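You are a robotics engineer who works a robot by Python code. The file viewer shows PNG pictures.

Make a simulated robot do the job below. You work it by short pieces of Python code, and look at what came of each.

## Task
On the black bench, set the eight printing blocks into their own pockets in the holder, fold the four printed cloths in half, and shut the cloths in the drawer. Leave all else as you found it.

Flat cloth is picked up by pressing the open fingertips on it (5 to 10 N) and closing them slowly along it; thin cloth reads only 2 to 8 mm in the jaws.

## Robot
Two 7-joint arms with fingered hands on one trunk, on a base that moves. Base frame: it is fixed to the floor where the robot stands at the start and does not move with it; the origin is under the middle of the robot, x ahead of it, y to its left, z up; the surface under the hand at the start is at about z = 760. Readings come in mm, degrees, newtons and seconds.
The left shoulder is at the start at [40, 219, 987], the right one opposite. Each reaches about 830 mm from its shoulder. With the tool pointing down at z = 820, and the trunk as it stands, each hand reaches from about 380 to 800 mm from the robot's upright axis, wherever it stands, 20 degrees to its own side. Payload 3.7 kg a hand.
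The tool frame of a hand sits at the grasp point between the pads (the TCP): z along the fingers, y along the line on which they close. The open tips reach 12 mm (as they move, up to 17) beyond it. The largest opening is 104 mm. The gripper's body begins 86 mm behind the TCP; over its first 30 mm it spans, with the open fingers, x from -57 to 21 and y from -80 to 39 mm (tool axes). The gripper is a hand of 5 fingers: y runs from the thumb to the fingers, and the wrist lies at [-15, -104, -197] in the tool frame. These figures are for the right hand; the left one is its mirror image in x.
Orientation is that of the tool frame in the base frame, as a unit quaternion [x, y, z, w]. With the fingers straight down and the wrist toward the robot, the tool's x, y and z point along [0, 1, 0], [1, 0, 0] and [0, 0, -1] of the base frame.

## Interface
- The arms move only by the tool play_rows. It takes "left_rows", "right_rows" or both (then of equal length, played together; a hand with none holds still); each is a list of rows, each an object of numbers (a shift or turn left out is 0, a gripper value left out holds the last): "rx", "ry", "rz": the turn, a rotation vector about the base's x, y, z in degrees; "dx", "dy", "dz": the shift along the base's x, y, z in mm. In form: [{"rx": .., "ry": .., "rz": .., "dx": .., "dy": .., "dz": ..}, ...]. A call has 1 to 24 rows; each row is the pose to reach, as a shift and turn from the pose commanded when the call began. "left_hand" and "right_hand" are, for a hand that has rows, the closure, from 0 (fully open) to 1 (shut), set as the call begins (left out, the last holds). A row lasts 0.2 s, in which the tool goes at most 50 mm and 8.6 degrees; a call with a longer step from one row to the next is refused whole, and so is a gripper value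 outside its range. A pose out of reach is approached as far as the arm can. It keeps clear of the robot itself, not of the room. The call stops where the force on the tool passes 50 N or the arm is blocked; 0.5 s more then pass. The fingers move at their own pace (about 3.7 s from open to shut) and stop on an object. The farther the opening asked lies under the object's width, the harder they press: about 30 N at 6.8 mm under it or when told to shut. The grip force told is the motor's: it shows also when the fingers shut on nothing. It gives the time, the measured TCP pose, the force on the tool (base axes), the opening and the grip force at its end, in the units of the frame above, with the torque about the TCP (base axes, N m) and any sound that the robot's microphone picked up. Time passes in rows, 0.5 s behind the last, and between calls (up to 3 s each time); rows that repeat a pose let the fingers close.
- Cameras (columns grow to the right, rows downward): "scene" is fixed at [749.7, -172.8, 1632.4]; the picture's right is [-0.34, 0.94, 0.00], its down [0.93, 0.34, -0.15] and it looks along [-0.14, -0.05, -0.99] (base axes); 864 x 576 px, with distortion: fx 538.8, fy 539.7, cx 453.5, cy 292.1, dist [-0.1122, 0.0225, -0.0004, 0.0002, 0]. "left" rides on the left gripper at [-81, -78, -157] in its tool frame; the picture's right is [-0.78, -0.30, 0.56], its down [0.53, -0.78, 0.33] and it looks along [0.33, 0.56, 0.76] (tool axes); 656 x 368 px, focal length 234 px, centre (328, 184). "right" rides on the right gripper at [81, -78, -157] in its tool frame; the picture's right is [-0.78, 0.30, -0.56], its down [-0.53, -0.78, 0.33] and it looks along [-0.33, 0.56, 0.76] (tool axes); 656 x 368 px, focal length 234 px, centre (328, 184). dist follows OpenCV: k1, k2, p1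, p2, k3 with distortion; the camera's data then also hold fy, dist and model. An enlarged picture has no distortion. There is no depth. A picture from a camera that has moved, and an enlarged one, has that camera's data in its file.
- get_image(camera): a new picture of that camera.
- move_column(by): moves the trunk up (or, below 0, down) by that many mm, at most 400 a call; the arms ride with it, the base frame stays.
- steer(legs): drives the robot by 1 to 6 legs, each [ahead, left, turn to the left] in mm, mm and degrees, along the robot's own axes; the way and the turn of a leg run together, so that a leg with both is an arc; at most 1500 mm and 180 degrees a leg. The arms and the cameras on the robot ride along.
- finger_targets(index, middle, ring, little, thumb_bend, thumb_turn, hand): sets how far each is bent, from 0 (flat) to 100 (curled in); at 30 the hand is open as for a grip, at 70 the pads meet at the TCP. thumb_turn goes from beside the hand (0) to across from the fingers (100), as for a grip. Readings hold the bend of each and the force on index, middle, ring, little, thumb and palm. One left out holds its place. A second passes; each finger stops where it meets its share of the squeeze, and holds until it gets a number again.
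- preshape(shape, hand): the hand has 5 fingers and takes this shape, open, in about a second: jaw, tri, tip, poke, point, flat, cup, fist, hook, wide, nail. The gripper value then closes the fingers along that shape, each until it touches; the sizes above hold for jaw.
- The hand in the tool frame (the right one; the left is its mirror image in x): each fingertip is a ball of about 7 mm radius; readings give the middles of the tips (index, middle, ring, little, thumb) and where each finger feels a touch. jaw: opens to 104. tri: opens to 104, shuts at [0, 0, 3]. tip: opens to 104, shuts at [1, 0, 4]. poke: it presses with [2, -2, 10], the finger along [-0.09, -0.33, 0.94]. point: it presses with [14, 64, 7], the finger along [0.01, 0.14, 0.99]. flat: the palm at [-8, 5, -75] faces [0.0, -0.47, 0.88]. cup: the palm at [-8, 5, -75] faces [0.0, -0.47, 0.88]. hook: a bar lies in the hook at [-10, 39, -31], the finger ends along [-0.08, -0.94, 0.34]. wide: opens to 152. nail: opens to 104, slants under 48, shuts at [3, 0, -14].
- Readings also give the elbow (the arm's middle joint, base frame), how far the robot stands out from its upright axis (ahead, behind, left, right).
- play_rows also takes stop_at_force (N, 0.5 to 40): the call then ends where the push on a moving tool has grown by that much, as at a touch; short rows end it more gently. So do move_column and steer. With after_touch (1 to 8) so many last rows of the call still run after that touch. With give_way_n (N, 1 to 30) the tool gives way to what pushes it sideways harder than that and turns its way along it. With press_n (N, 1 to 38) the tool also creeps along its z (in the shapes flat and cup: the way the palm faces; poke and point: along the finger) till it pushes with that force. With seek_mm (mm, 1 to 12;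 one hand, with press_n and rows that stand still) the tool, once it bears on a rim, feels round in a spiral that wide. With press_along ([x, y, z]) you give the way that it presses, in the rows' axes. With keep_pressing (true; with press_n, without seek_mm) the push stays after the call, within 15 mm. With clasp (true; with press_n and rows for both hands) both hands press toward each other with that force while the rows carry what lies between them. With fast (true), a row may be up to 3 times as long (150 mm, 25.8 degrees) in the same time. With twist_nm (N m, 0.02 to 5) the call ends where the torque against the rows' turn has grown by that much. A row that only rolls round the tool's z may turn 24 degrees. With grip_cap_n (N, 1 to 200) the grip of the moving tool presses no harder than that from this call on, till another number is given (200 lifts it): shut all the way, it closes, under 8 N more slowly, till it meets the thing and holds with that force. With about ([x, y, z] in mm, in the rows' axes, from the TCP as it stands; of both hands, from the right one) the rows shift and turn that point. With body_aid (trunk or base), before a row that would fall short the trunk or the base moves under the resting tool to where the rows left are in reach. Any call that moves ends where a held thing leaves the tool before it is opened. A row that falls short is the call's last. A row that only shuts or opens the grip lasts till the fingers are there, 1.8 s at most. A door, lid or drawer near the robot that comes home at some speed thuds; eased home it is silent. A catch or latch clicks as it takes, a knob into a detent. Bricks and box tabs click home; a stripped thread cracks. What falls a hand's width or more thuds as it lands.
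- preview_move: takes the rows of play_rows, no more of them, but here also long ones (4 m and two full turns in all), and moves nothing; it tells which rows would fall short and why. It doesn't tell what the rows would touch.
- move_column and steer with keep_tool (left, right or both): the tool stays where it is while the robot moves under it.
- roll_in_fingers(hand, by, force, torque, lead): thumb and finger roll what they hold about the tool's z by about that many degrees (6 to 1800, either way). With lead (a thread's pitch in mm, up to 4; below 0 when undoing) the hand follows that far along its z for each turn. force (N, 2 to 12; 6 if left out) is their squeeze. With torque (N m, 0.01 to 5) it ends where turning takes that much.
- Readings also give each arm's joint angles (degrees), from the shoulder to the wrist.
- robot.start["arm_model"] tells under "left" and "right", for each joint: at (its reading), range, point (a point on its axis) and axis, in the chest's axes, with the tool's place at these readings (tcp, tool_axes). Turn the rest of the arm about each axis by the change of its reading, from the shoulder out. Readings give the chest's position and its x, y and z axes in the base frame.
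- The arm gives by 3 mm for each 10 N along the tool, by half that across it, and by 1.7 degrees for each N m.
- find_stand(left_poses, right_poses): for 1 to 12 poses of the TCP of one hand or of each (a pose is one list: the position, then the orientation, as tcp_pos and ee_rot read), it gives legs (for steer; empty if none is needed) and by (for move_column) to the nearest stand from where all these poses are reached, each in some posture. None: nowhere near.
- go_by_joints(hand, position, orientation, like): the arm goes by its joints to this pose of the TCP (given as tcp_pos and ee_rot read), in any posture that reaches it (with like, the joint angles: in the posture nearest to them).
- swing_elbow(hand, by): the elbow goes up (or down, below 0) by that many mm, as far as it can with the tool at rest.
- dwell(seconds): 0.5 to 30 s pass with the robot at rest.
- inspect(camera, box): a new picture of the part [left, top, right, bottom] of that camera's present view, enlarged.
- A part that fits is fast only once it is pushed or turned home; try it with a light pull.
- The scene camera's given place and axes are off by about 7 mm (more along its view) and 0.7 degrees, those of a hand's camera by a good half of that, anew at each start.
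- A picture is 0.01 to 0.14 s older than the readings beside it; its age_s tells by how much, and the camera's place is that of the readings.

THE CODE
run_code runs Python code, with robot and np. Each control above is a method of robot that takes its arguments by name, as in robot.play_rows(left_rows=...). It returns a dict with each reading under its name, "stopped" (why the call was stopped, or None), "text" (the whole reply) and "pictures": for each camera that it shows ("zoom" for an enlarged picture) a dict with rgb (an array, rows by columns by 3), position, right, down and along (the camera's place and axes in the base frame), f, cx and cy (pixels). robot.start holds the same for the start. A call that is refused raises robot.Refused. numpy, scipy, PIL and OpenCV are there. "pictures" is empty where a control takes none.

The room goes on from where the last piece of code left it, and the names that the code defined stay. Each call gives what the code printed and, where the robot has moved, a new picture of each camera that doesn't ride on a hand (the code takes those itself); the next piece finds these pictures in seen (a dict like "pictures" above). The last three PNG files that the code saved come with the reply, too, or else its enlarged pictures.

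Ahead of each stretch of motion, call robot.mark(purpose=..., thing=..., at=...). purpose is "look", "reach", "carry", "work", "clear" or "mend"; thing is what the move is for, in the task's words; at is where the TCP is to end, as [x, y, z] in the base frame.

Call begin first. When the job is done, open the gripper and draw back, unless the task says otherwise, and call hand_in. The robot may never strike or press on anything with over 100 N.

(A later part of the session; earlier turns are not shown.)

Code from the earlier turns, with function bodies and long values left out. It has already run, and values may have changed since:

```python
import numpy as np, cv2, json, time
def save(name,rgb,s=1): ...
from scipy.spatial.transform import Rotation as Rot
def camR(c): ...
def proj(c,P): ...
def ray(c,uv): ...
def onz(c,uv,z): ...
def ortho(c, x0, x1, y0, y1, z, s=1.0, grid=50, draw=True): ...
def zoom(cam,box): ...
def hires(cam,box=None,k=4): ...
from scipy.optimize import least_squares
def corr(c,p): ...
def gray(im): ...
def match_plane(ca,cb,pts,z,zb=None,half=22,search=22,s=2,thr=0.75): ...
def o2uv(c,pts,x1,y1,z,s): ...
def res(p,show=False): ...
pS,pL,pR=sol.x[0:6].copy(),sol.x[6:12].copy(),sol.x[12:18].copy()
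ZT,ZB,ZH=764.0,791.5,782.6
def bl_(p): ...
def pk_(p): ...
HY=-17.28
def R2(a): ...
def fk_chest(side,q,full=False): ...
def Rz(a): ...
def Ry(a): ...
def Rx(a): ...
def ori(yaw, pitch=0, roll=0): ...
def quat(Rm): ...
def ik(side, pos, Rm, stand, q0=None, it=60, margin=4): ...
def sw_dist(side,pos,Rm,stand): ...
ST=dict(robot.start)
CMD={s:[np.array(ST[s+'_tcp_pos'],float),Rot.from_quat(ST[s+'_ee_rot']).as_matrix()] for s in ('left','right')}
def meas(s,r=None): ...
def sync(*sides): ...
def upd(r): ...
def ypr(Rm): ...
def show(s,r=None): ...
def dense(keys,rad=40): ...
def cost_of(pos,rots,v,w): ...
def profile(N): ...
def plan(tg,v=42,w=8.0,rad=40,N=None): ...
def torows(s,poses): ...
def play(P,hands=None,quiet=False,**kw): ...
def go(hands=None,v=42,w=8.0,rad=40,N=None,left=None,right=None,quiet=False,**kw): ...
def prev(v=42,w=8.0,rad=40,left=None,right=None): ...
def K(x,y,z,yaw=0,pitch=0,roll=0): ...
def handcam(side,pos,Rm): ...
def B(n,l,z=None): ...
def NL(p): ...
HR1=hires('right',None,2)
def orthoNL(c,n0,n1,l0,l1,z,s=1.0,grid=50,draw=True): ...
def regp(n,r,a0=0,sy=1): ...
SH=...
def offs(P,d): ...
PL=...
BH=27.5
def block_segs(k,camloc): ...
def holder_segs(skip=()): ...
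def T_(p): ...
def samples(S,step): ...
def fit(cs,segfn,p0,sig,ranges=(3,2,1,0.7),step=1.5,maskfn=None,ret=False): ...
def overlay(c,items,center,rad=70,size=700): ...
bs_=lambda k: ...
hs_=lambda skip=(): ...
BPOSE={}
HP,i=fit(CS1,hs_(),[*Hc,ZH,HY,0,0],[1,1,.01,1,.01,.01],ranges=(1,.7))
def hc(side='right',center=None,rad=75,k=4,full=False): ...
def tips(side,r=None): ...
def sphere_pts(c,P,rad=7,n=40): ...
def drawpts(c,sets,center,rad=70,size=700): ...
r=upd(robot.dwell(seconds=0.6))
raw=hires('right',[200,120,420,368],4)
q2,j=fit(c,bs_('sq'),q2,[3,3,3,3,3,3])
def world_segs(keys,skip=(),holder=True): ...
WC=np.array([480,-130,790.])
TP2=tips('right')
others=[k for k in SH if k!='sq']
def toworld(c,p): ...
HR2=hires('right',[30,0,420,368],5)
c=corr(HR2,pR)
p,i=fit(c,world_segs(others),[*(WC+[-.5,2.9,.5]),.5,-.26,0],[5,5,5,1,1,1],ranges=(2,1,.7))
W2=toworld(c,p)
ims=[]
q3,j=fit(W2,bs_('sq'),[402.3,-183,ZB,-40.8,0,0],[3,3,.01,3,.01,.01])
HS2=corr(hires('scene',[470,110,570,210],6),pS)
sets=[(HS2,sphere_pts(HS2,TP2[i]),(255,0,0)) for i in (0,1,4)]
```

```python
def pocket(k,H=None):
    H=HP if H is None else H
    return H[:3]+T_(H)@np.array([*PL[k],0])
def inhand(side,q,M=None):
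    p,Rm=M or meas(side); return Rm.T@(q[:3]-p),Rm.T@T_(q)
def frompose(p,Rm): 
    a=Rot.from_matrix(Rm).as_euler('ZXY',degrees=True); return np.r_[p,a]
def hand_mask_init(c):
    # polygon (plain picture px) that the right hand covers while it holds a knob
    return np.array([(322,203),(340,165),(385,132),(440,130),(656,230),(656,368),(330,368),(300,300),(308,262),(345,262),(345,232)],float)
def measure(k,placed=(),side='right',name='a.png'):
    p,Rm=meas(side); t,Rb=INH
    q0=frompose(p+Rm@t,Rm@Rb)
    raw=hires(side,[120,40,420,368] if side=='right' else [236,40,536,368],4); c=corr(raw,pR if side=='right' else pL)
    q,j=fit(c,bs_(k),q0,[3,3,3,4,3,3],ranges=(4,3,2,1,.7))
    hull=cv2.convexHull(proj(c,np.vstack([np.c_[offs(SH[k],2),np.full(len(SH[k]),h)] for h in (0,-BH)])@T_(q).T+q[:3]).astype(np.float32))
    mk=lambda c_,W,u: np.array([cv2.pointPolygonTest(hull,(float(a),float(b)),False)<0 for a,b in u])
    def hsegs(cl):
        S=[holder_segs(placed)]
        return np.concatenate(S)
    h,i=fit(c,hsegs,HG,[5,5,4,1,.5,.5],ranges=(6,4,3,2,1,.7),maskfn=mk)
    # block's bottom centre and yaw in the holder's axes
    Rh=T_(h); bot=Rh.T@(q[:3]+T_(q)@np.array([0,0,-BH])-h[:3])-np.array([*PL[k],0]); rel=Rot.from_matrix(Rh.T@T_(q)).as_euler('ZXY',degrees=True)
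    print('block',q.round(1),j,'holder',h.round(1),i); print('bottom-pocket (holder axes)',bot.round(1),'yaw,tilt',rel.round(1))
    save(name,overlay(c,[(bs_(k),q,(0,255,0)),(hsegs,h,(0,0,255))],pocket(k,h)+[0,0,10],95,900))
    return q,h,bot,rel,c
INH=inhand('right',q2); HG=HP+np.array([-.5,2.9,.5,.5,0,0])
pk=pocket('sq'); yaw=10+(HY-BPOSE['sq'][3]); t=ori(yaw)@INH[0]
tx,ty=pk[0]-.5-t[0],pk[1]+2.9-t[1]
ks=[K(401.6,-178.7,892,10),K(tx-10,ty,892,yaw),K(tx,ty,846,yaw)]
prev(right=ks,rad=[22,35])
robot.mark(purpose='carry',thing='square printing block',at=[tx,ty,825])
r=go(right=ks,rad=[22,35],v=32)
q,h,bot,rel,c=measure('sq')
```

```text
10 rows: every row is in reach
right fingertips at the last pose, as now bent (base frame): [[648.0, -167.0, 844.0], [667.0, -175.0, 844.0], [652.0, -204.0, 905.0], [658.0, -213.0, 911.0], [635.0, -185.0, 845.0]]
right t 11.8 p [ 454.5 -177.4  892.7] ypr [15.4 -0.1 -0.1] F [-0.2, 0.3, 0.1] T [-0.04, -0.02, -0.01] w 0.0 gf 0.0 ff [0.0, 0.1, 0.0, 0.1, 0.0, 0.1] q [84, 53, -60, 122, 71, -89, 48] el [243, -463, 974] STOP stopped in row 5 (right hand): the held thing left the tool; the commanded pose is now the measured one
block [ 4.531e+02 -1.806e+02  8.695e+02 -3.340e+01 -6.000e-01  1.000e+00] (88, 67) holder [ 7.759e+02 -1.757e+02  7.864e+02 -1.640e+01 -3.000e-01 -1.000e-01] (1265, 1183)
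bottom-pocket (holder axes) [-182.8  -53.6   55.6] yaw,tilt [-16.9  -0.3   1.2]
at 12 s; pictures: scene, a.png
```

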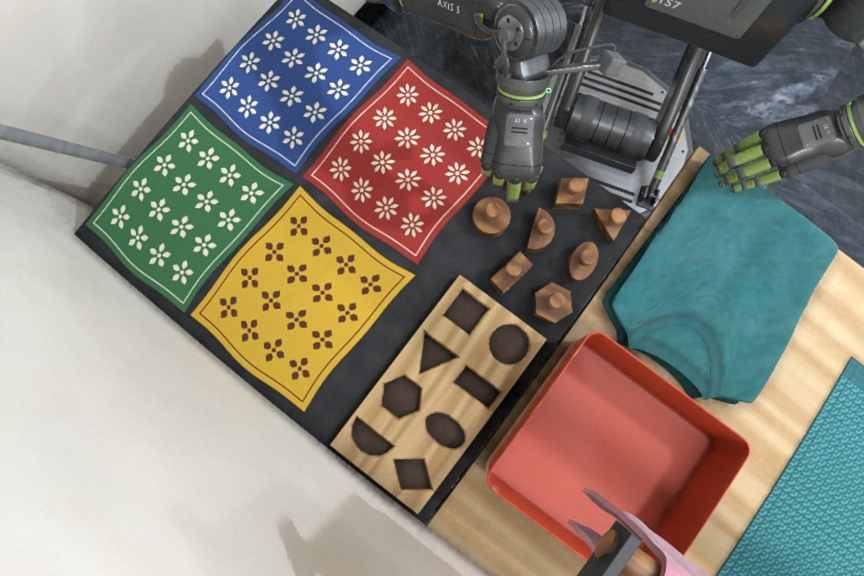

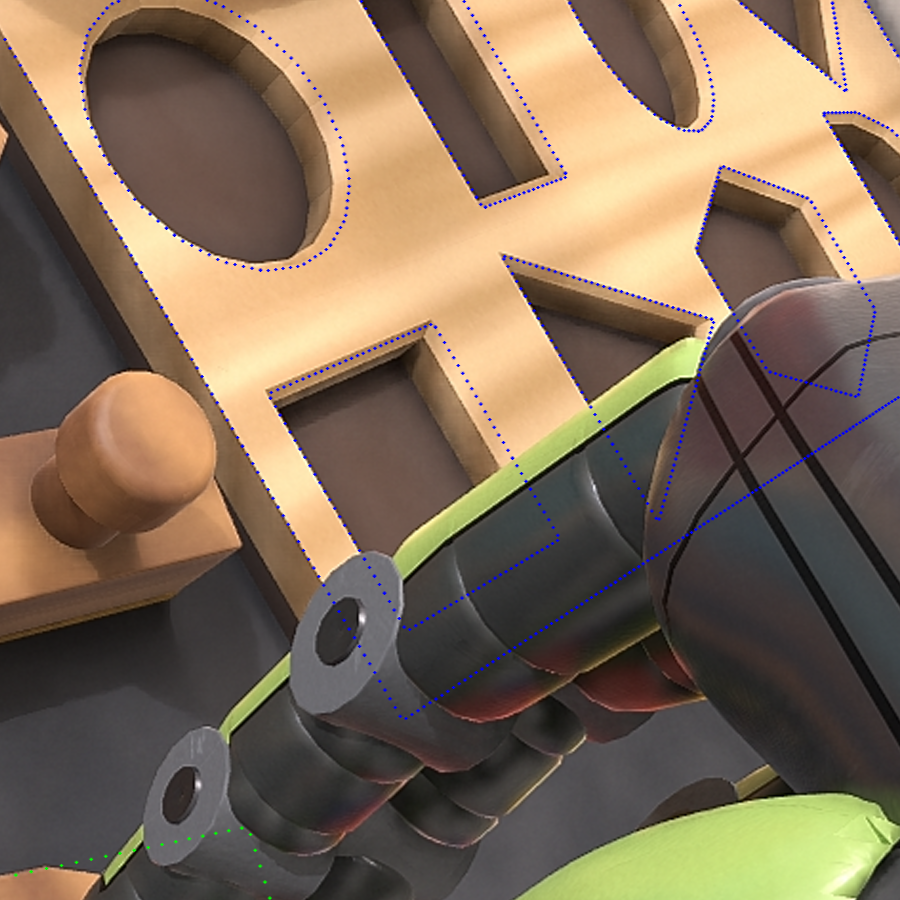

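```python
print(r['text'])
HR3=hires('right',None,3); save('a.png',HR3['rgb'],0.7)
```

```text
clock: 11.8
left_tcp_pos: [300.1, 151.4, 890.1]
left_ee_rot: [0.966, 0.259, 0.001, 0.0]
left_wrist_force: [0.3, -0.4, 0.0]
left_wrist_torque: [0.06, 0.05, -0.02]
left_grip_width: 103.7
left_gripper_force: 0.0
left_shape: jaw
left_bend: [30.0, 30.0, 30.0, 30.0, 30.0, 97.0]
left_finger forces: [0.1, 0.0, 0.1, 0.0, 0.0, 0.1]
left_fingertips: [[-5.8, 57.9, 2.8], [10.4, 58.8, 4.0], [28.0, 60.6, 0.4], [43.0, 57.7, -18.4], [0.2, -58.8, 2.1]]
left_joint angles: [90.8, 70.1, -63.4, 140.7, -77.0, 70.8, -165.9]
left_elbow: [165.2, 511.0, 997.0]
right_tcp_pos: [454.5, -177.4, 892.7]
right_ee_rot: [0.606, 0.795, -0.001, 0.0]
right_wrist_force: [-0.2, 0.3, 0.1]
right_wrist_torque: [-0.04, -0.02, -0.01]
right_grip_width: 0.0
right_gripper_force: 0.0
right_shape: tri
right_bend: [70.0, 68.0, 96.0, 97.0, 70.0, 100.0]
right_finger forces: [0.0, 0.1, 0.0, 0.1, 0.0, 0.1]
right_fingertips: [[8.6, 5.4, 5.3], [-9.1, 11.4, 3.0], [-25.0, -6.6, -55.5], [-35.9, -9.3, -61.6], [0.2, -7.2, 3.1]]
right_joint angles: [83.6, 53.3, -60.2, 121.5, 71.0, -89.2, 48.0]
right_elbow: [242.9, -462.9, 973.9]
right joints allow a turn about the tool's z of: [150.0, -200.0]
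trunk travel left (down, up): [-223.0, 248.0]
robot x, y, heading: [1.4, 1.7, -0.2]
stands out: [510.0, 430.0, 580.0, 540.0]
chest position: [1.2, -0.1, 985.9]
chest axes: [[1.0, 0.0, -0.0011], [0.0, 1.0, -0.0001], [0.0011, 0.0001, 1.0]]
stopped in row 5 (right hand): the held thing left the tool; the commanded pose is now the measured one
at 12 s; pictures: a.png
```

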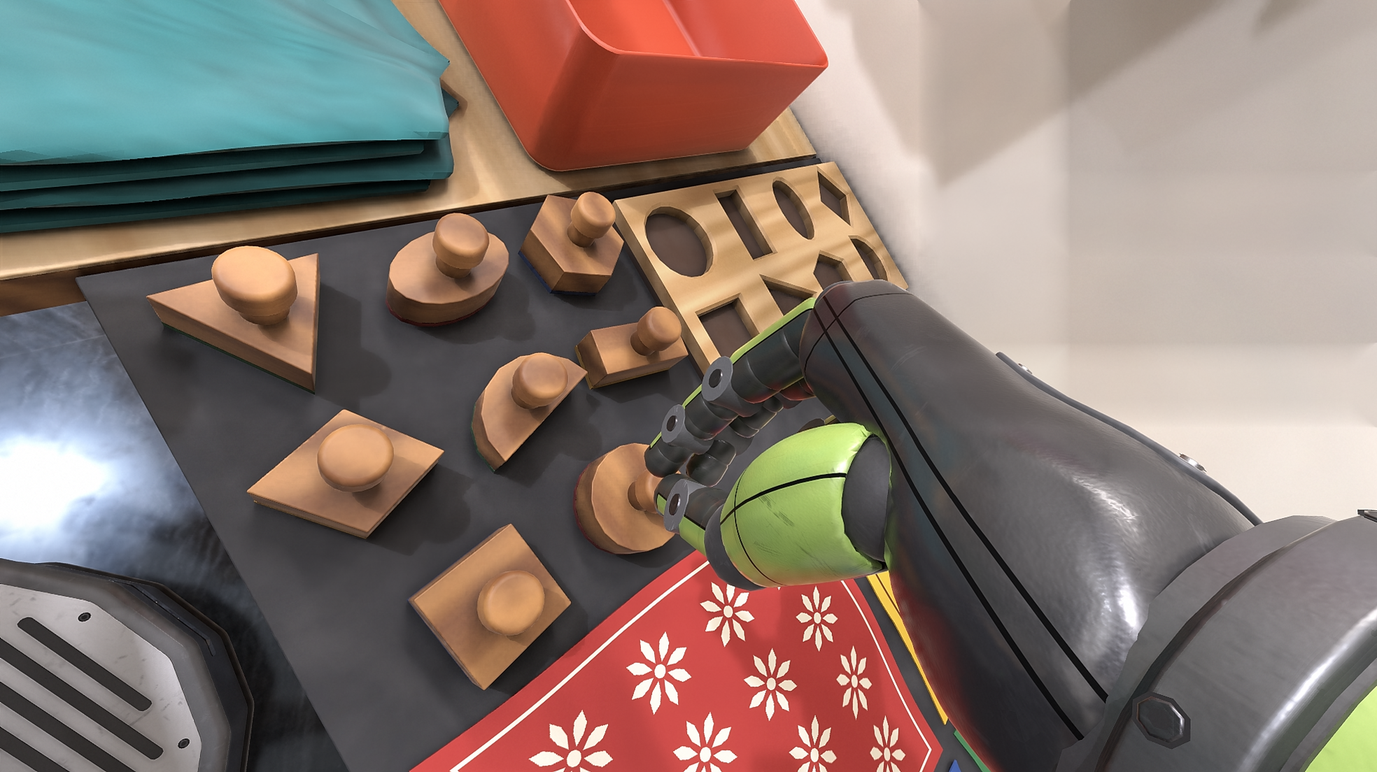

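```python
ZF=hires('right',[280,180,380,270],6); M3=meas('right'); TP3=tips('right')
M1=(np.array([399.5,-180.0,890.7]),None)
# tool pose of picture R1 from its told camera
Rc=np.array([HR3['right'],HR3['down'],HR3['along']])@M3[1]; tc=M3[1].T@(HR3['position']-M3[0]); print(Rc.round(4),tc.round(2))
def tool_of(c):
    Rm=np.linalg.solve(camR(c),Rc).T if False else (np.linalg.inv(Rc)@camR(c)).T
    U,_,Vt=np.linalg.svd(Rm); Rm=U@Vt
    return c['position']-Rm@tc,Rm
M1=tool_of(HR1); print(M1[0])
TP1=np.array([[8.7,57.7,3.7],[-9.1,58.4,3.9],[-0.4,-58.6,1.8]])@M1[1].T+M1[0]
def fan(raw,P):
    return [(corr(raw,[0,0,a,0,0,0]),sphere_pts(raw,P,7.5),col) for a,col in ((0,(255,0,0)),(6,(0,255,0)),(12,(0,200,255)))]
ims=[drawpts(HR1,fan(HR1,TP1[0])+fan(HR1,TP1[1]),TP1[0],22,500),drawpts(HR1,fan(HR1,TP1[2]),TP1[2],22,500),drawpts(ZF,fan(ZF,TP3[0])+fan(ZF,TP3[1])+fan(ZF,TP3[4]),(TP3[0]+TP3[4])/2,25,500)]
save('a.png',(np.hstack(ims)/255.)**0.7*255)
```

```text
[[-0.7758  0.297  -0.5567]
 [-0.5353 -0.7766  0.332 ]
 [-0.3338  0.5556  0.7615]] [  81.1   -78.3  -156.77]
[ 399.67975983 -179.75044573  890.57590159]
at 12 s; pictures: a.png
```

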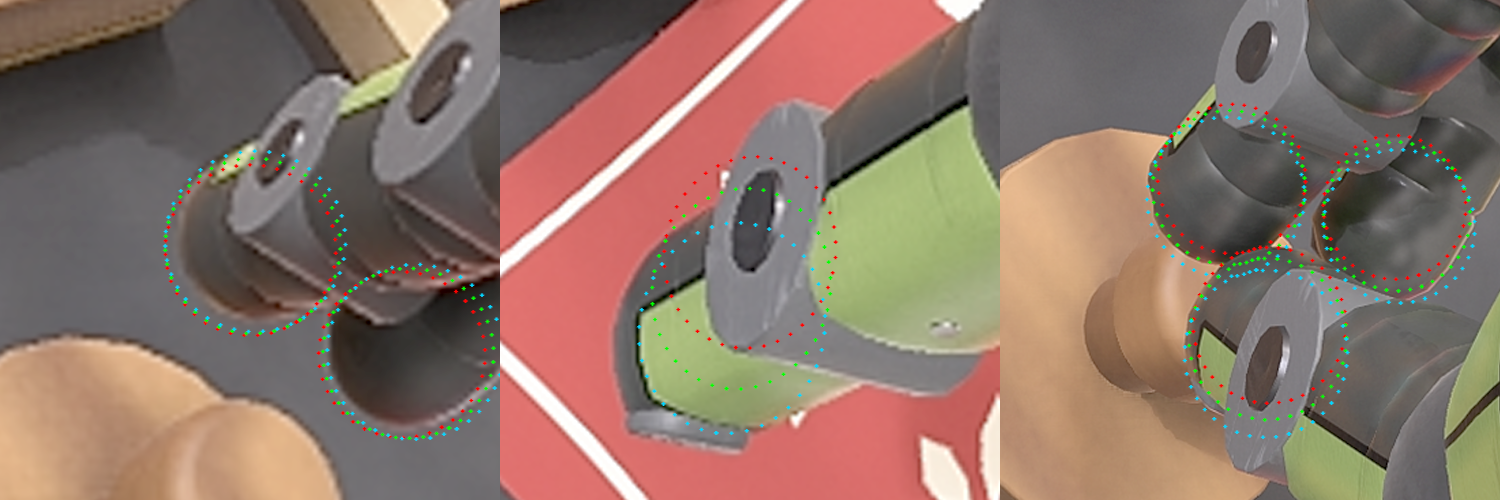

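```python
def mount_from(raw,cw,off):
    Rm=camR(raw); U,_,Vt=np.linalg.svd(Rm); Rm=U@Vt
    dp=Rm@(cw['position']+off-raw['position']); A=camR(cw)@Rm.T
    return np.r_[dp,np.degrees(Rot.from_matrix(A.T).as_rotvec())]
pR0=pR.copy(); OFF=np.array([4.2,-1.0,-5.5]); pR=mount_from(HR2,W2,OFF); print(pR.round(2))
WP=np.r_[WC+OFF,0,0,0]
def localize(c,keys,skip=(),ranges=(4,3,2,1,.7)):
    global WP
    p,i=fit(c,world_segs(keys,skip),WP,[5,5,5,1,1,1],ranges=ranges,step=2.5); print('world->arm',(p[:3]-WC).round(1),p[3:].round(2),i); WP=p
    return p
def w2a(P,p=None):
    p=WP if p is None else p
    return T_(p)@(np.asarray(P)-WC)+p[:3]
c=corr(HR3,pR); p=localize(c,others); W3=toworld(c,p)
cs=onz(W3,np.array([(513,523),(571,602),(485,689),(420,592)])/0.7,ZB); print(cs.round(1))
cc=cs[:3][[0,2]].mean(0); a0=np.degrees(np.arctan2(*(cs[0]-cc)[1::-1]))-45; print(cc,a0)
q,j=fit(W3,bs_('sq'),[cc[0],cc[1],ZB,a0,0,0],[3,3,.01,5,.01,.01]); print(q.round(1),j); BPOSE['sq']=q
for k in others:
    b,j=fit(W3,bs_(k),BPOSE[k],[3,3,.01,3,.01,.01]); print(k,(b-BPOSE[k])[:4].round(1),j)
save('a.png',overlay(W3,[(bs_('sq'),q,(0,255,0))],q[:3],70,600))
```

```text
[ 1.69 -0.47 12.72 -0.24 -0.55  0.43]
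world->arm [ 3.7 -0.4 -5.6] [ 0.22 -0.11 -0.19] (1569, 1403)
[[ 427.8 -153.6  791.5]
 [ 418.5 -201.5  791.5]
 [ 369.8 -193.   791.5]
 [ 381.8 -143.8  791.5]]
[ 398.80663463 -173.3158979   791.5       ] -10.811114643174534
[ 397.9 -173.   791.5  -10.2    0.     0. ] (237, 191)
hex [ 0.5  0.2 -0.   0.4] (208, 206)
tri [-0.   0.1  0.   0.3] (175, 170)
dia [ 0.1 -0.9  0.  -0.2] (174, 123)
rect [ 0.3 -0.1  0.  -0.1] (213, 169)
semi [ 0.4 -0.1 -0.   0. ] (147, 147)
circ [ 0.2 -0.2  0.  -1. ] (165, 135)
oval [ 0.2  0.2 -0.  -0.1] (133, 116)
at 12 s; pictures: a.png
```

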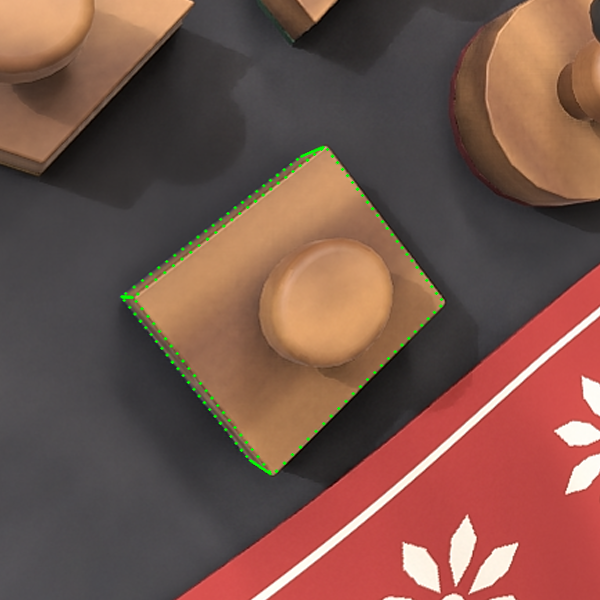

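```python
BPOSE['sq'][:2]=[398.4,-173.1]
ZG=811.5; KT=np.array([0,-0.8]) # knob's place in tool x,y
def grasp_xy(P,Rm): return (np.asarray(P)[:3]-Rm@np.array([KT[0],KT[1],0]))[:2]
P=w2a(BPOSE['sq'][:3]); g=grasp_xy(P,ori(15))
robot.mark(purpose='mend',thing='square printing block',at=[g[0],g[1],ZG])
r=go(right=[K(g[0]+3,g[1],860,15),K(g[0],g[1],ZG,15)],hands={'right':0.52},v=12,rad=20)
def check(k,keys,skip=(),name='a.png'):
    raw=hires('right',[30,0,420,368],4); c=corr(raw,pR); p=localize(c,[x for x in keys if x!=k],skip); W=toworld(c,p)
    q,j=fit(W,bs_(k),BPOSE[k],[2,2,.01,2,.01,.01],ranges=(2,1,.7)); P=w2a(q[:3]); tp,Rm=meas('right'); t=Rm.T@(P+[0,0,22]-tp)
    print(k,(q-BPOSE[k])[:4].round(1),j,'knob head in tool',t.round(1),ST['right_fingertips'])
    TP=tips('right'); sets=[(c,sphere_pts(c,TP[i]),(255,0,0)) for i in (0,1,4)]+[(c,np.c_[regp(40,12.5)+P[:2],np.full(40,P[2]+h)],(0,200,255)) for h in (16,28)]
    save(name,np.hstack([drawpts(c,sets,P+[0,0,12],55,550),overlay(W,[(bs_(k),q,(0,255,0))],q[:3]+[0,0,12],55,550)]))
    return q,P,t
q,P,t=check('sq',list(SH))
```

```text
right t 14.3 p [ 402.1 -174.   811.8] ypr [14.8 -0.   0. ] F [-0.3, 0.0, 0.3] T [0.0, -0.02, -0.01] w 48.1 gf 0.2 ff [0.0, 0.0, 0.0, 0.0, 0.0, 0.1] q [72, 60, -64, 136, 60, -84, 58] el [209, -484, 941]  
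world->arm [ 4.2 -1.1 -6.5] [ 0.01 -0.02  0.03] (1130, 939)
sq [-0.3  0.1  0.   0.1] (211, 166) knob head in tool [-0.1  0.2  4.7] [[9.6, 31.3, 3.6], [-8.0, 32.6, 4.3], [-24.6, -6.8, -54.6], [-35.9, -9.3, -61.6], [-0.1, -33.1, 3.1]]
at 14 s; pictures: scene, a.png
```

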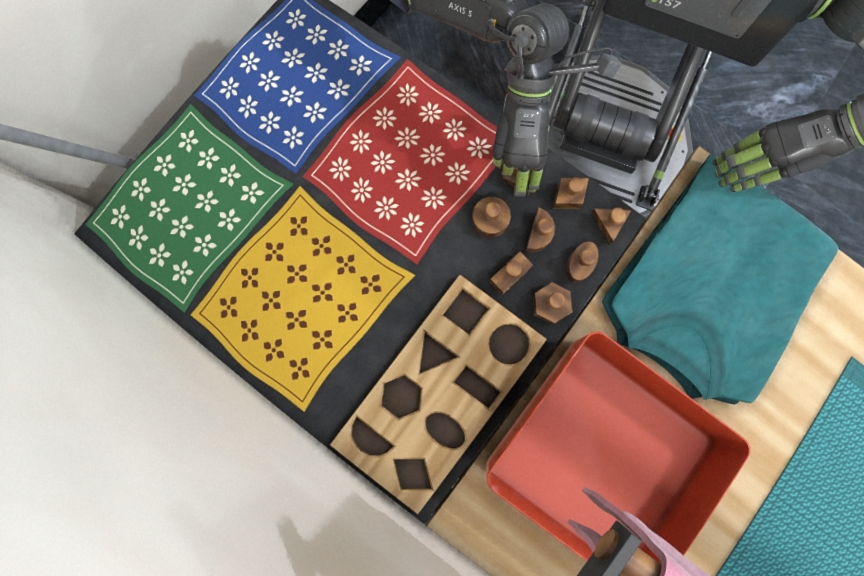

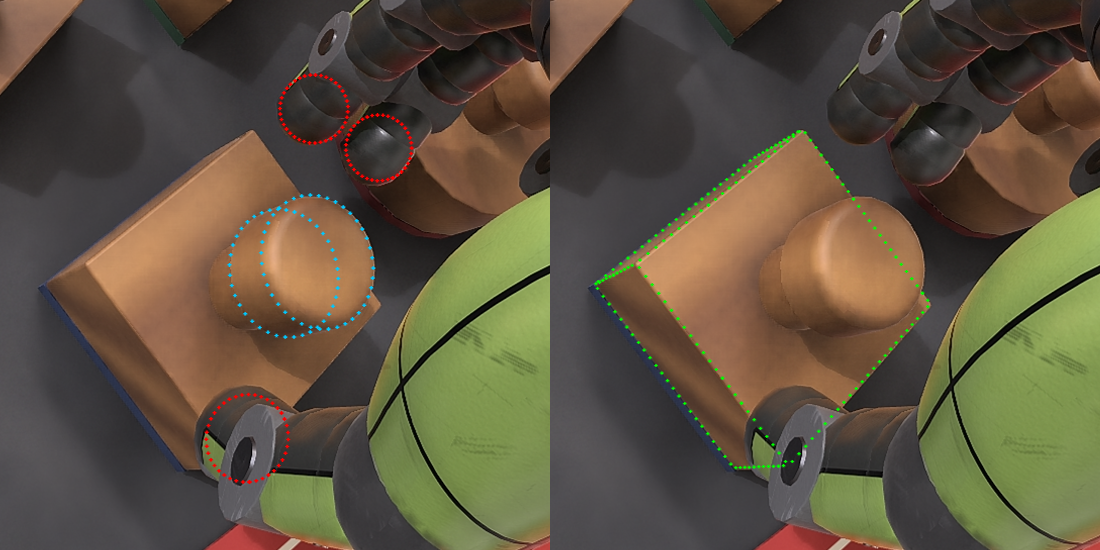

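```python
def close(side='right',cap=15,n=1,pose=None):
    r=play({side:[pose or tuple(CMD[side])]*n},hands={side:1.0},grip_cap_n=cap); print(r[side+'_fingertips'],r.get(side+'_touch'),r[side+'_bend']); return r
r=close()
```

```text
right t 16.2 p [ 402.  -173.8  812.1] ypr [15. -0.  0.] F [-0.4, 0.0, 0.4] T [0.01, -0.03, -0.01] w 12.9 gf 10.3 ff [6.1, 4.2, 0.1, 0.1, 10.9, 0.0] q [72, 60, -64, 136, 60, -84, 58] el [210, -484, 941]  
[[10.7, 13.4, 4.6], [-9.0, 15.5, 4.2], [-25.4, -7.0, -60.2], [-36.2, -8.3, -66.3], [-1.0, -17.6, 3.3]] [[6.6, 8.9, 5.8], [-6.2, 10.9, 3.7], None, None, [-1.2, -13.0, 4.2]] [65.0, 64.0, 98.0, 99.0, 65.0, 100.0]
at 16 s; pictures: scene
```

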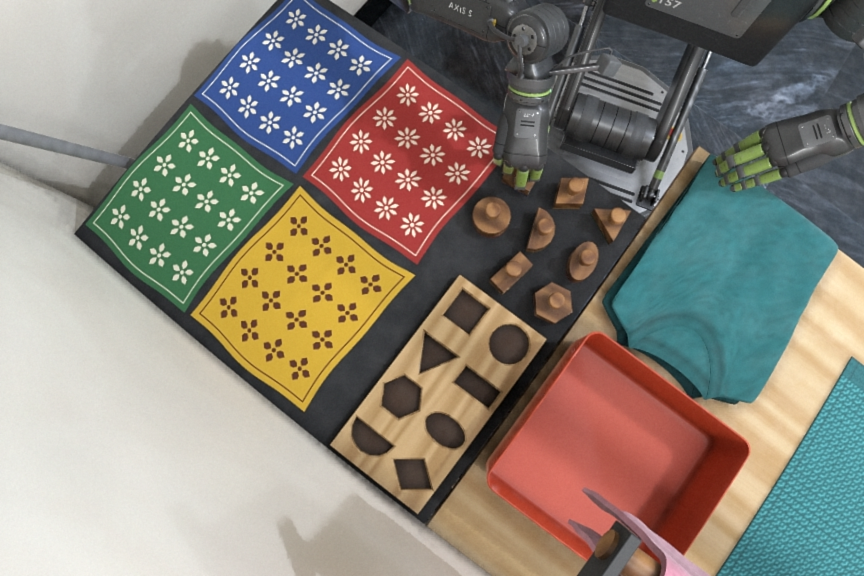

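```python
def holder_arm():
    return frompose(w2a(HP[:3]),T_(WP)@T_(HP))
def carry(k,q,zc=882,hover=9,v=32,rad=[22,35],mid=None,dry=False):
    global INH,HG
    p,Rm=meas('right'); qa=frompose(w2a(q[:3]),T_(WP)@T_(q)); qa[4:]=0; INH=inhand('right',qa); HG=holder_arm(); HG[4:]=0; HG[2]=ZH+WP[2]-WC[2]
    pk=pocket(k,HG); d=HG[3]-qa[3]
    y0,pt,ro=ypr(CMD['right'][1]); R1=Rz(d)@CMD['right'][1]; e=pk+[0,0,BH+hover]-R1@INH[0]
    u=(e-p)[:2]/np.linalg.norm((e-p)[:2])
    ks=[(np.r_[CMD['right'][0][:2],zc],CMD['right'][1])]+(mid or [])+[(np.r_[e[:2]-u*8,zc],R1),(e,R1)]
    print('turn',round(d,1),'end',e.round(1),ypr(R1).round(1))
    rr=prev(right=ks,rad=rad,v=v)
    if dry or 'every row is in reach' not in rr['text']: return None
    robot.mark(purpose='carry',thing=NAME[k],at=(e-[0,0,hover+15]).round(1).tolist())
    return go(right=ks,rad=rad,v=v)
NAME=dict(sq='square printing block',hex='hexagonal printing block',tri='triangular printing block',dia='diamond printing block',rect='oblong printing block',semi='half-round printing block',circ='round printing block',oval='oval printing block')
r=carry('sq',q)
q,h,bot,rel,c=measure('sq')
```

```text
turn -7.1 end [ 650.9 -186.   839.6] [ 7.9 -0.   0. ]
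12 rows: every row is in reach
right fingertips at the last pose, as now bent (base frame): [[662.0, -174.0, 835.0], [666.0, -193.0, 836.0], [647.0, -212.0, 900.0], [647.0, -223.0, 906.0], [632.0, -189.0, 837.0]]
right t 19.7 p [ 650.1 -186.1  839.7] ypr [ 7.9  0.2 -0.1] F [0.0, 0.0, -0.5] T [0.01, 0.0, 0.0] w 13.5 gf 15.7 ff [10.0, 7.8, 0.0, 0.0, 15.5, 0.0] q [82, 33, -67, 75, 59, -74, 31] el [314, -377, 958]  
block [ 649.6 -185.6  817.9  -19.    -3.6   -2.1] (162, 139) holder [ 7.817e+02 -1.811e+02  7.793e+02 -1.730e+01 -3.000e-01  0.000e+00] (1380, 1322)
bottom-pocket (holder axes) [ 1.8 -2.5 10.9] yaw,tilt [-1.7 -3.3 -2.1]
at 20 s; pictures: scene, a.png
```

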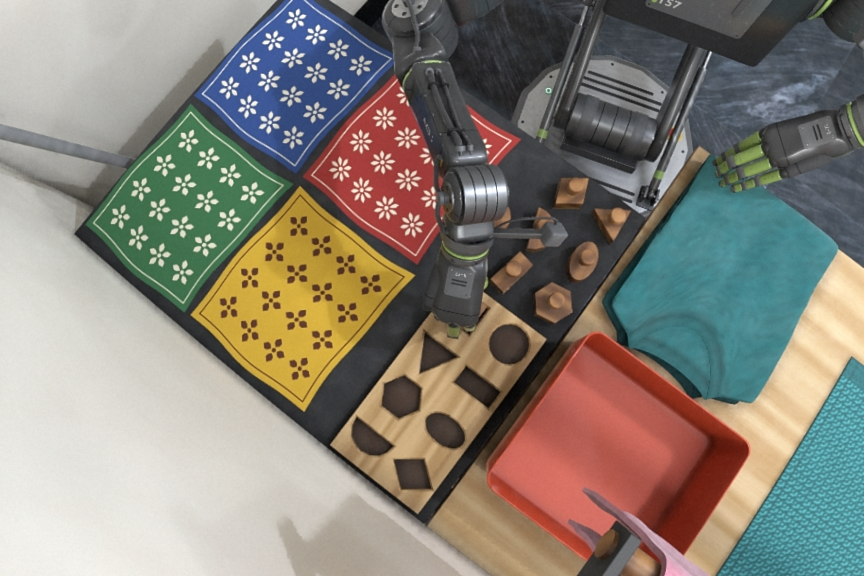

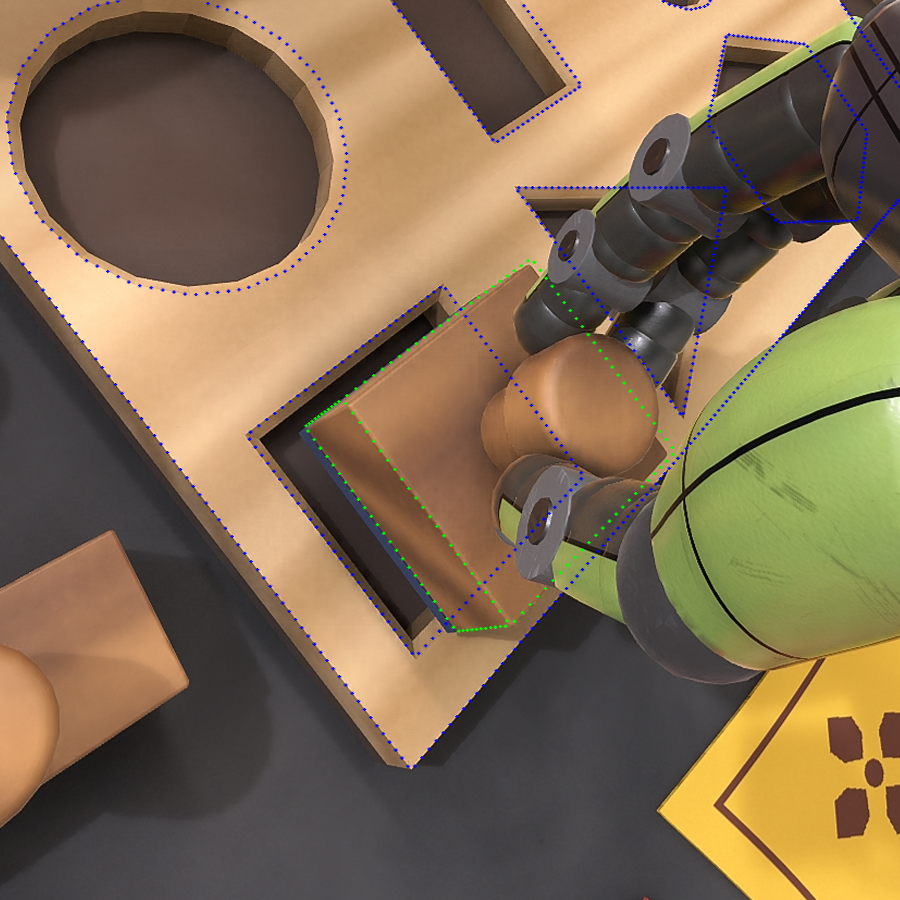

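```python
print(ST['right_fingertips'],ST.get('right_touch'))
C_SQ=c
save('a.png',np.hstack([overlay(c,[],q[:3]+[0,0,-5],42,750),overlay(c,[(bs_('sq'),q,(0,255,0))],q[:3]+[0,0,-5],42,750)]))
b=BPOSE['dia']
save('b.png',np.hstack([overlay(W2,[(bs_('dia'),b,(0,255,0))],b[:3]+[0,0,-5],52,750),overlay(W2,[(bs_('hex'),BPOSE['hex'],(0,255,0))],BPOSE['hex'][:3]+[0,0,-5],48,750)]))
```

```text
[[9.0, 13.6, 5.3], [-9.0, 15.5, 4.2], [-24.6, -4.4, -65.4], [-36.9, -5.4, -70.6], [-0.9, -17.3, 3.5]] [[5.8, 10.8, 3.9], [-6.2, 10.8, 4.5], None, None, [-0.5, -12.6, 3.4]]
at 20 s; pictures: a.png, b.png
```

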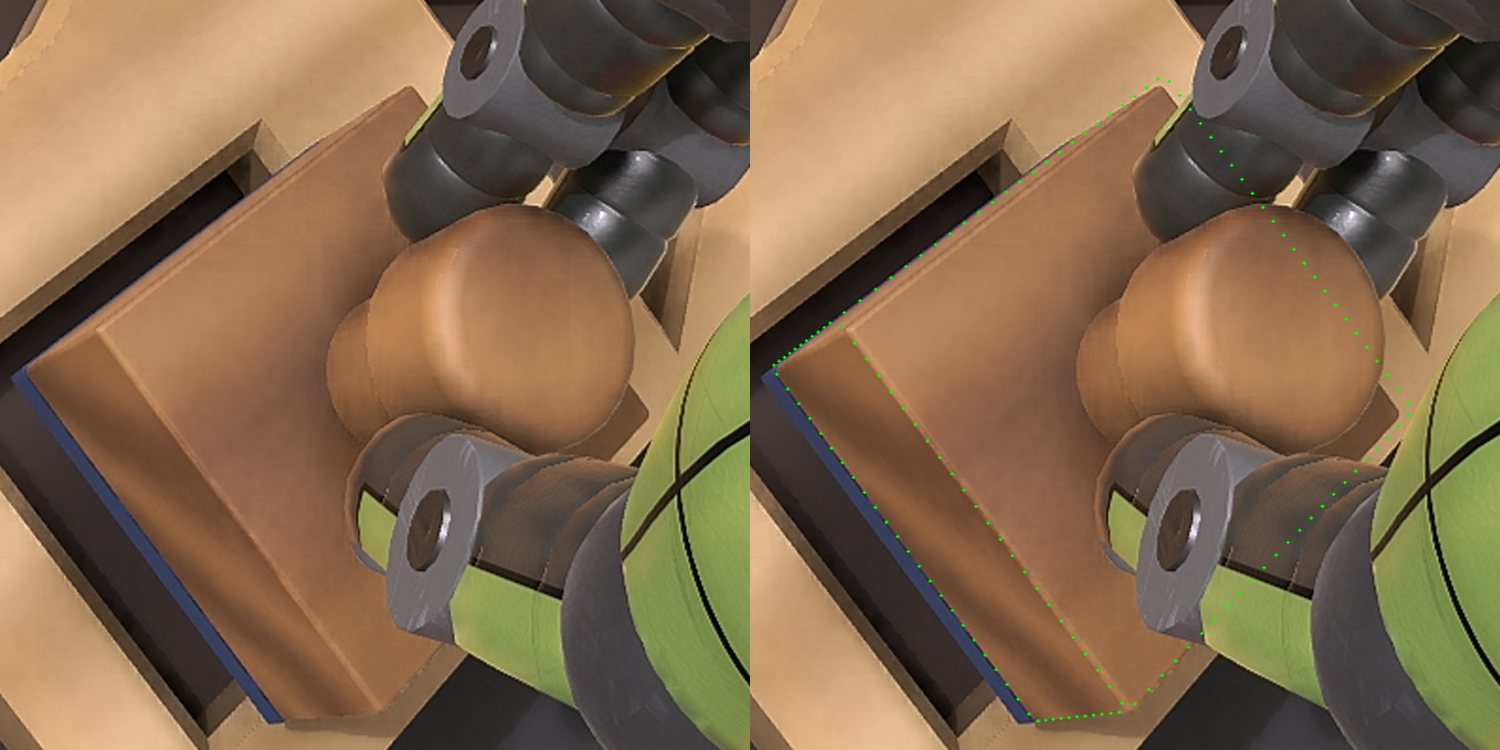

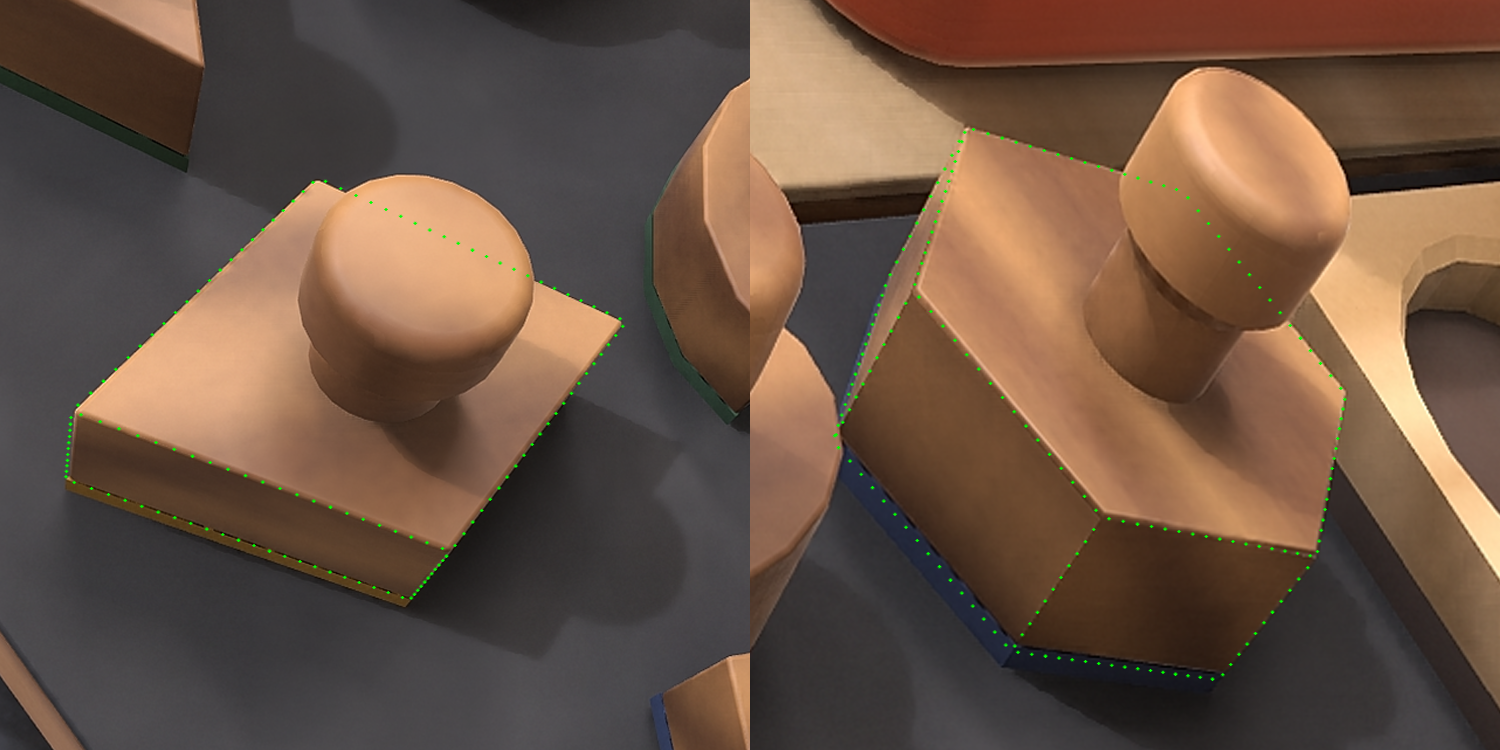

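```python
BH=27.3; HK=22.0
def block_segs(k,camloc,knob=True):
    P=SH[k]; n=len(P); e=np.roll(P,-1,0)-P; nr=np.c_[e[:,1],-e[:,0]]; nr/=np.linalg.norm(nr,axis=1)[:,None]
    dd=camloc[:2]-P; cs=(dd*nr).sum(1)/np.linalg.norm(camloc); vis=cs>0.0; S=[]
    Pt=offs(P,-0.2)
    for i in range(n):
        a,b=P[i],P[(i+1)%n]
        if not(0<cs[i]<0.15): S.append([np.r_[Pt[i],0],np.r_[Pt[(i+1)%n],0]])
        if vis[i]: S.append([np.r_[a,-23.2],np.r_[b,-23.2]])
        if cs[i]>0.3: S.append([np.r_[a,-BH],np.r_[b,-BH]])
        if n<8 and (vis[i] or vis[i-1]): S.append([np.r_[a,-1],np.r_[a,-23.2]])
    if knob:
        C=regp(24,12.3); u=camloc[:2]/np.linalg.norm(camloc[:2]); N=regp(24,8.8)
        for i in range(24):
            m=(C[i]+C[(i+1)%24])/2/12.3
            if m@u<-0.1: S.append([np.r_[C[i],28.0],np.r_[C[(i+1)%24],28.0]])
            if m@u>0.3 and np.linalg.norm(camloc[:2])>0.5*camloc[2]: S.append([np.r_[N[i],0],np.r_[N[(i+1)%24],0]])
    return np.array(S)
def knob_centre(side='right'):
    t=[x for x in ST[side+'_touch'] if x is not None]; t=np.array(t,float)
    s=least_squares(lambda c_:np.linalg.norm(t[:,:2]-c_,axis=1)-12.2,[0,0]).x
    return np.r_[s,t[:,2].mean()]
def not_hand(c,W,u):
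    im=cv2.GaussianBlur(c['rgb'].astype(np.float32),(0,0),2); px=im[np.clip(u[:,1].astype(int),0,im.shape[0]-1),np.clip(u[:,0].astype(int),0,im.shape[1]-1)]
    return ~((px[:,1]>px[:,0]*0.98)&(px[:,1]>px[:,2]*1.3)&(px[:,1]>90))
def measure(k,placed=(),side='right',name='a.png',c=None):
    p,Rm=meas(side); t,Rb=INH; kc=knob_centre(side); kc[2]=(t+Rb@np.array([0,0,HK]))[2]
    q0=frompose(p+Rm@kc,Rm@Rb); oz=np.array([0,0,HK])
    if c is None: c=corr(hires(side,[120,40,420,368] if side=='right' else [236,40,536,368],4),pR if side=='right' else pL)
    qh,j=fit(c,lambda cl:block_segs(k,cl+oz)-oz,q0,[.5,.5,.8,3,2,2],ranges=(3,2,1.4,1,.7),maskfn=not_hand)
    q=qh.copy(); q[:3]=qh[:3]-T_(qh)@oz
    hull=cv2.convexHull(proj(c,np.vstack([np.c_[offs(SH[k],2),np.full(len(SH[k]),h)] for h in (0,-BH)])@T_(q).T+q[:3]).astype(np.float32))
    mk=lambda c_,W,u: np.array([cv2.pointPolygonTest(hull,(float(a),float(b)),False)<0 for a,b in u])&not_hand(c_,W,u)
    hsegs=hs_(placed)
    h,i=fit(c,hsegs,HG,[5,5,4,1,.5,.5],ranges=(6,4,3,2,1,.7),maskfn=mk)
    Rh=T_(h); bot=Rh.T@(q[:3]+T_(q)@np.array([0,0,-BH])-h[:3])-np.array([*PL[k],0]); rel=Rot.from_matrix(Rh.T@T_(q)).as_euler('ZXY',degrees=True)
    print('block',q.round(1),j,'head vs prior',(qh-q0).round(1)); print('holder',h.round(1),i); print('bottom-pocket (holder axes)',bot.round(1),'yaw,tilt',rel.round(1))
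    save(name,np.hstack([overlay(c,[(bs_(k),q,(0,255,0))],q[:3],50,650),overlay(c,[(hsegs,h,(0,0,255))],pocket(k,h)+[0,0,10],120,650)]))
    return q,h,bot,rel,c
np.set_printoptions(suppress=True,linewidth=160)
q,h,bot,rel,c=measure('sq',c=C_SQ)
```

```text
block [ 650.3 -187.2  814.1  -18.1   -0.6   -0.6] (228, 188) head vs prior [ 0.1 -0.6  1.4 -0.8 -0.6 -0.3]
holder [ 781.8 -181.1  779.3  -17.3   -0.3    0. ] (1383, 1328)
bottom-pocket (holder axes) [ 2.4 -2.3  7.3] yaw,tilt [-0.8 -0.3 -0.6]
at 20 s; pictures: a.png
```

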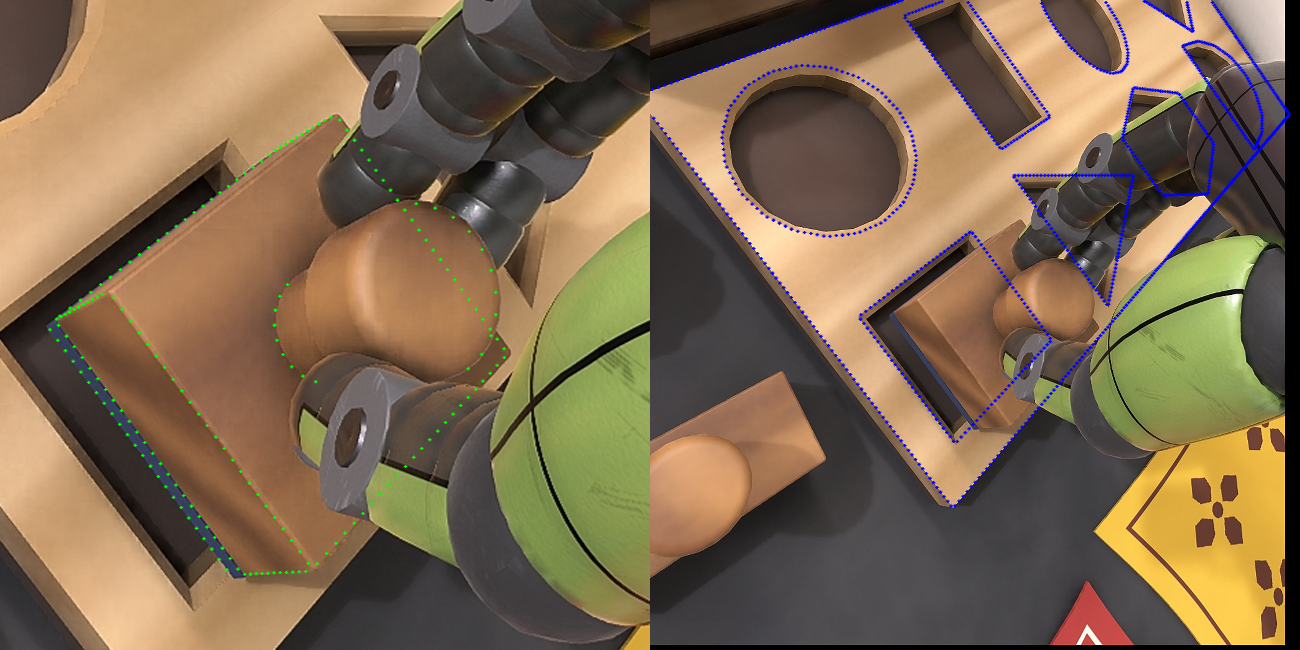

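```python
def insert(k,q,h,bot,rel,depth=18,force=5,side='right'):
    p,Rm=meas(side); pc,Rc_=CMD[side]
    A=T_(h)@T_(q).T                      # turn that aligns the block with the holder
    rv=Rot.from_matrix(A).as_rotvec(); 
    if k=='circ': rv[2]=np.radians(-((rel[0]+9)%18-9))
    A=Rot.from_rotvec(rv).as_matrix()
    b=q[:3]+T_(q)@np.array([0,0,-BH]); pk=pocket(k,h)
    tgt=pk+A@(p-b)+(pc-p)*np.array([1,1,0])        # TCP with the block's bottom level with the holder's top
    R1=A@Rc_; top=tgt[2]
    zs=[top+min(4,bot[2]-1),top+2,top-1.5,top-5.5,top-10,top-14,top-depth]
    r=play({side:[(np.r_[tgt[:2],z],R1) for z in zs]},stop_at_force=force)
    print('sunk',round(top-meas(side)[0][2],1),'xy off',(meas(side)[0]-tgt)[:2].round(1),ST[side+'_fingertips'])
    return r
r=insert('sq',q,h,bot,rel)
c=hc('right',pocket('sq',h),70,4); save('a.png',overlay(c,[],pocket('sq',h)+[0,0,10],60,600))
```

```text
right t 21.9 p [ 649.4 -183.7  819.4] ypr [ 8.4 -0.3  0.3] F [0.4, -0.6, 1.2] T [0.03, -0.06, -0.01] w 12.9 gf 14.4 ff [8.0, 6.3, 0.0, 0.0, 13.8, 0.0] q [80, 33, -67, 75, 59, -73, 30] el [313, -376, 948] STOP stopped in row 7 (right hand): the force on the tool changed by as much as was asked; the commanded pose now lies on the row's line, as far along as the tool got
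sunk 13.0 xy off [-0.3 -0.1] [[10.6, 12.0, 4.8], [-8.4, 15.0, 2.7], [-24.6, -4.4, -65.4], [-36.9, -5.4, -70.6], [-0.7, -18.3, 2.9]]
at 22 s; pictures: scene, a.png
```

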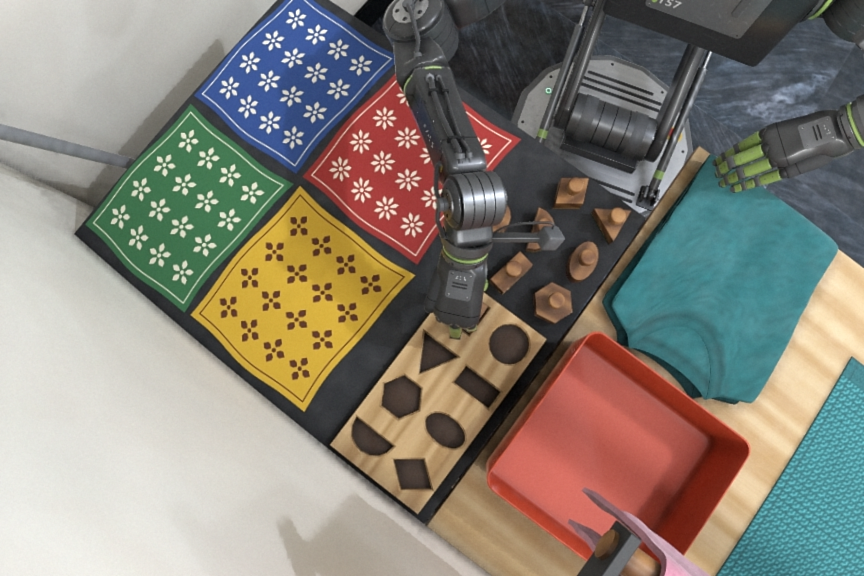

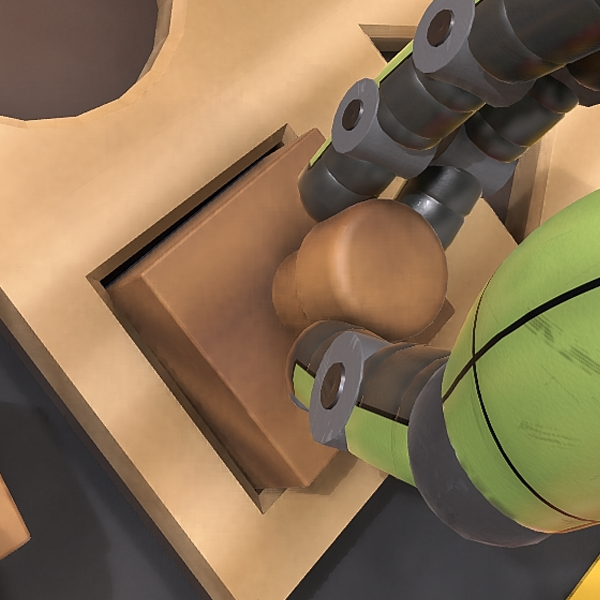

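```python
FREE=[k for k in SH if k!='sq']; PLACED=['sq']
ZG=811.0; WPB=WP.copy()
def next_block(k,yaw,zc=864,release=True,v=34,dry=False,off=(0,0,0)):
    global WP
    WP=WPB.copy()
    P=w2a(BPOSE[k][:3])+np.array(off); Rg=ori(yaw); g=grasp_xy(P,Rg); p,R0_=CMD['right']; zg=P[2]+HK+4.0
    ks=[(np.r_[p[:2],zc],R0_),(np.r_[g,zc],Rg),(np.r_[g,zg],Rg)]
    rr=prev(right=ks,rad=[22,28],v=v)
    if dry or 'every row is in reach' not in rr['text']: return None
    if release:
        robot.mark(purpose='clear',thing=NAME[PLACED[-1]],at=p.round(1).tolist())
        play({'right':[(p,R0_)]},hands={'right':0.55},quiet=True)
    robot.mark(purpose='reach',thing=NAME[k],at=[round(g[0],1),round(g[1],1),round(zg,1)])
    return go(right=ks,rad=[22,28],v=v)
r=next_block('circ',16)
q,P,t=check('circ',FREE,PLACED)
```

```text
9 rows: every row is in reach
right fingertips at the last pose, as now bent (base frame): [[499.0, -186.0, 805.0], [507.0, -203.0, 807.0], [494.0, -224.0, 876.0], [496.0, -236.0, 881.0], [473.0, -205.0, 807.0]]
right t 25.5 p [ 490.1 -199.1  810.2] ypr [16.1  0.1  0.4] F [-0.2, 0.2, -0.1] T [-0.02, -0.03, -0.02] w 47.7 gf 0.0 ff [0.0, 0.0, 0.0, 0.0, 0.0, 0.1] q [71, 56, -63, 117, 62, -76, 41] el [225, -472, 934]  
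world->arm [ 4.3 -0.  -5.9] [ 0.05 -0.16  0.06] (1232, 1071)
circ [-0.1 -0.   0.  -0.3] (190, 142) knob head in tool [1.  0.2 2.4] [[7.9, 30.9, 4.0], [-9.1, 30.7, 3.6], [-25.0, -7.1, -56.6], [-37.0, -9.3, -62.2], [-0.2, -30.5, 3.2]]
at 25 s; pictures: scene, a.png
```

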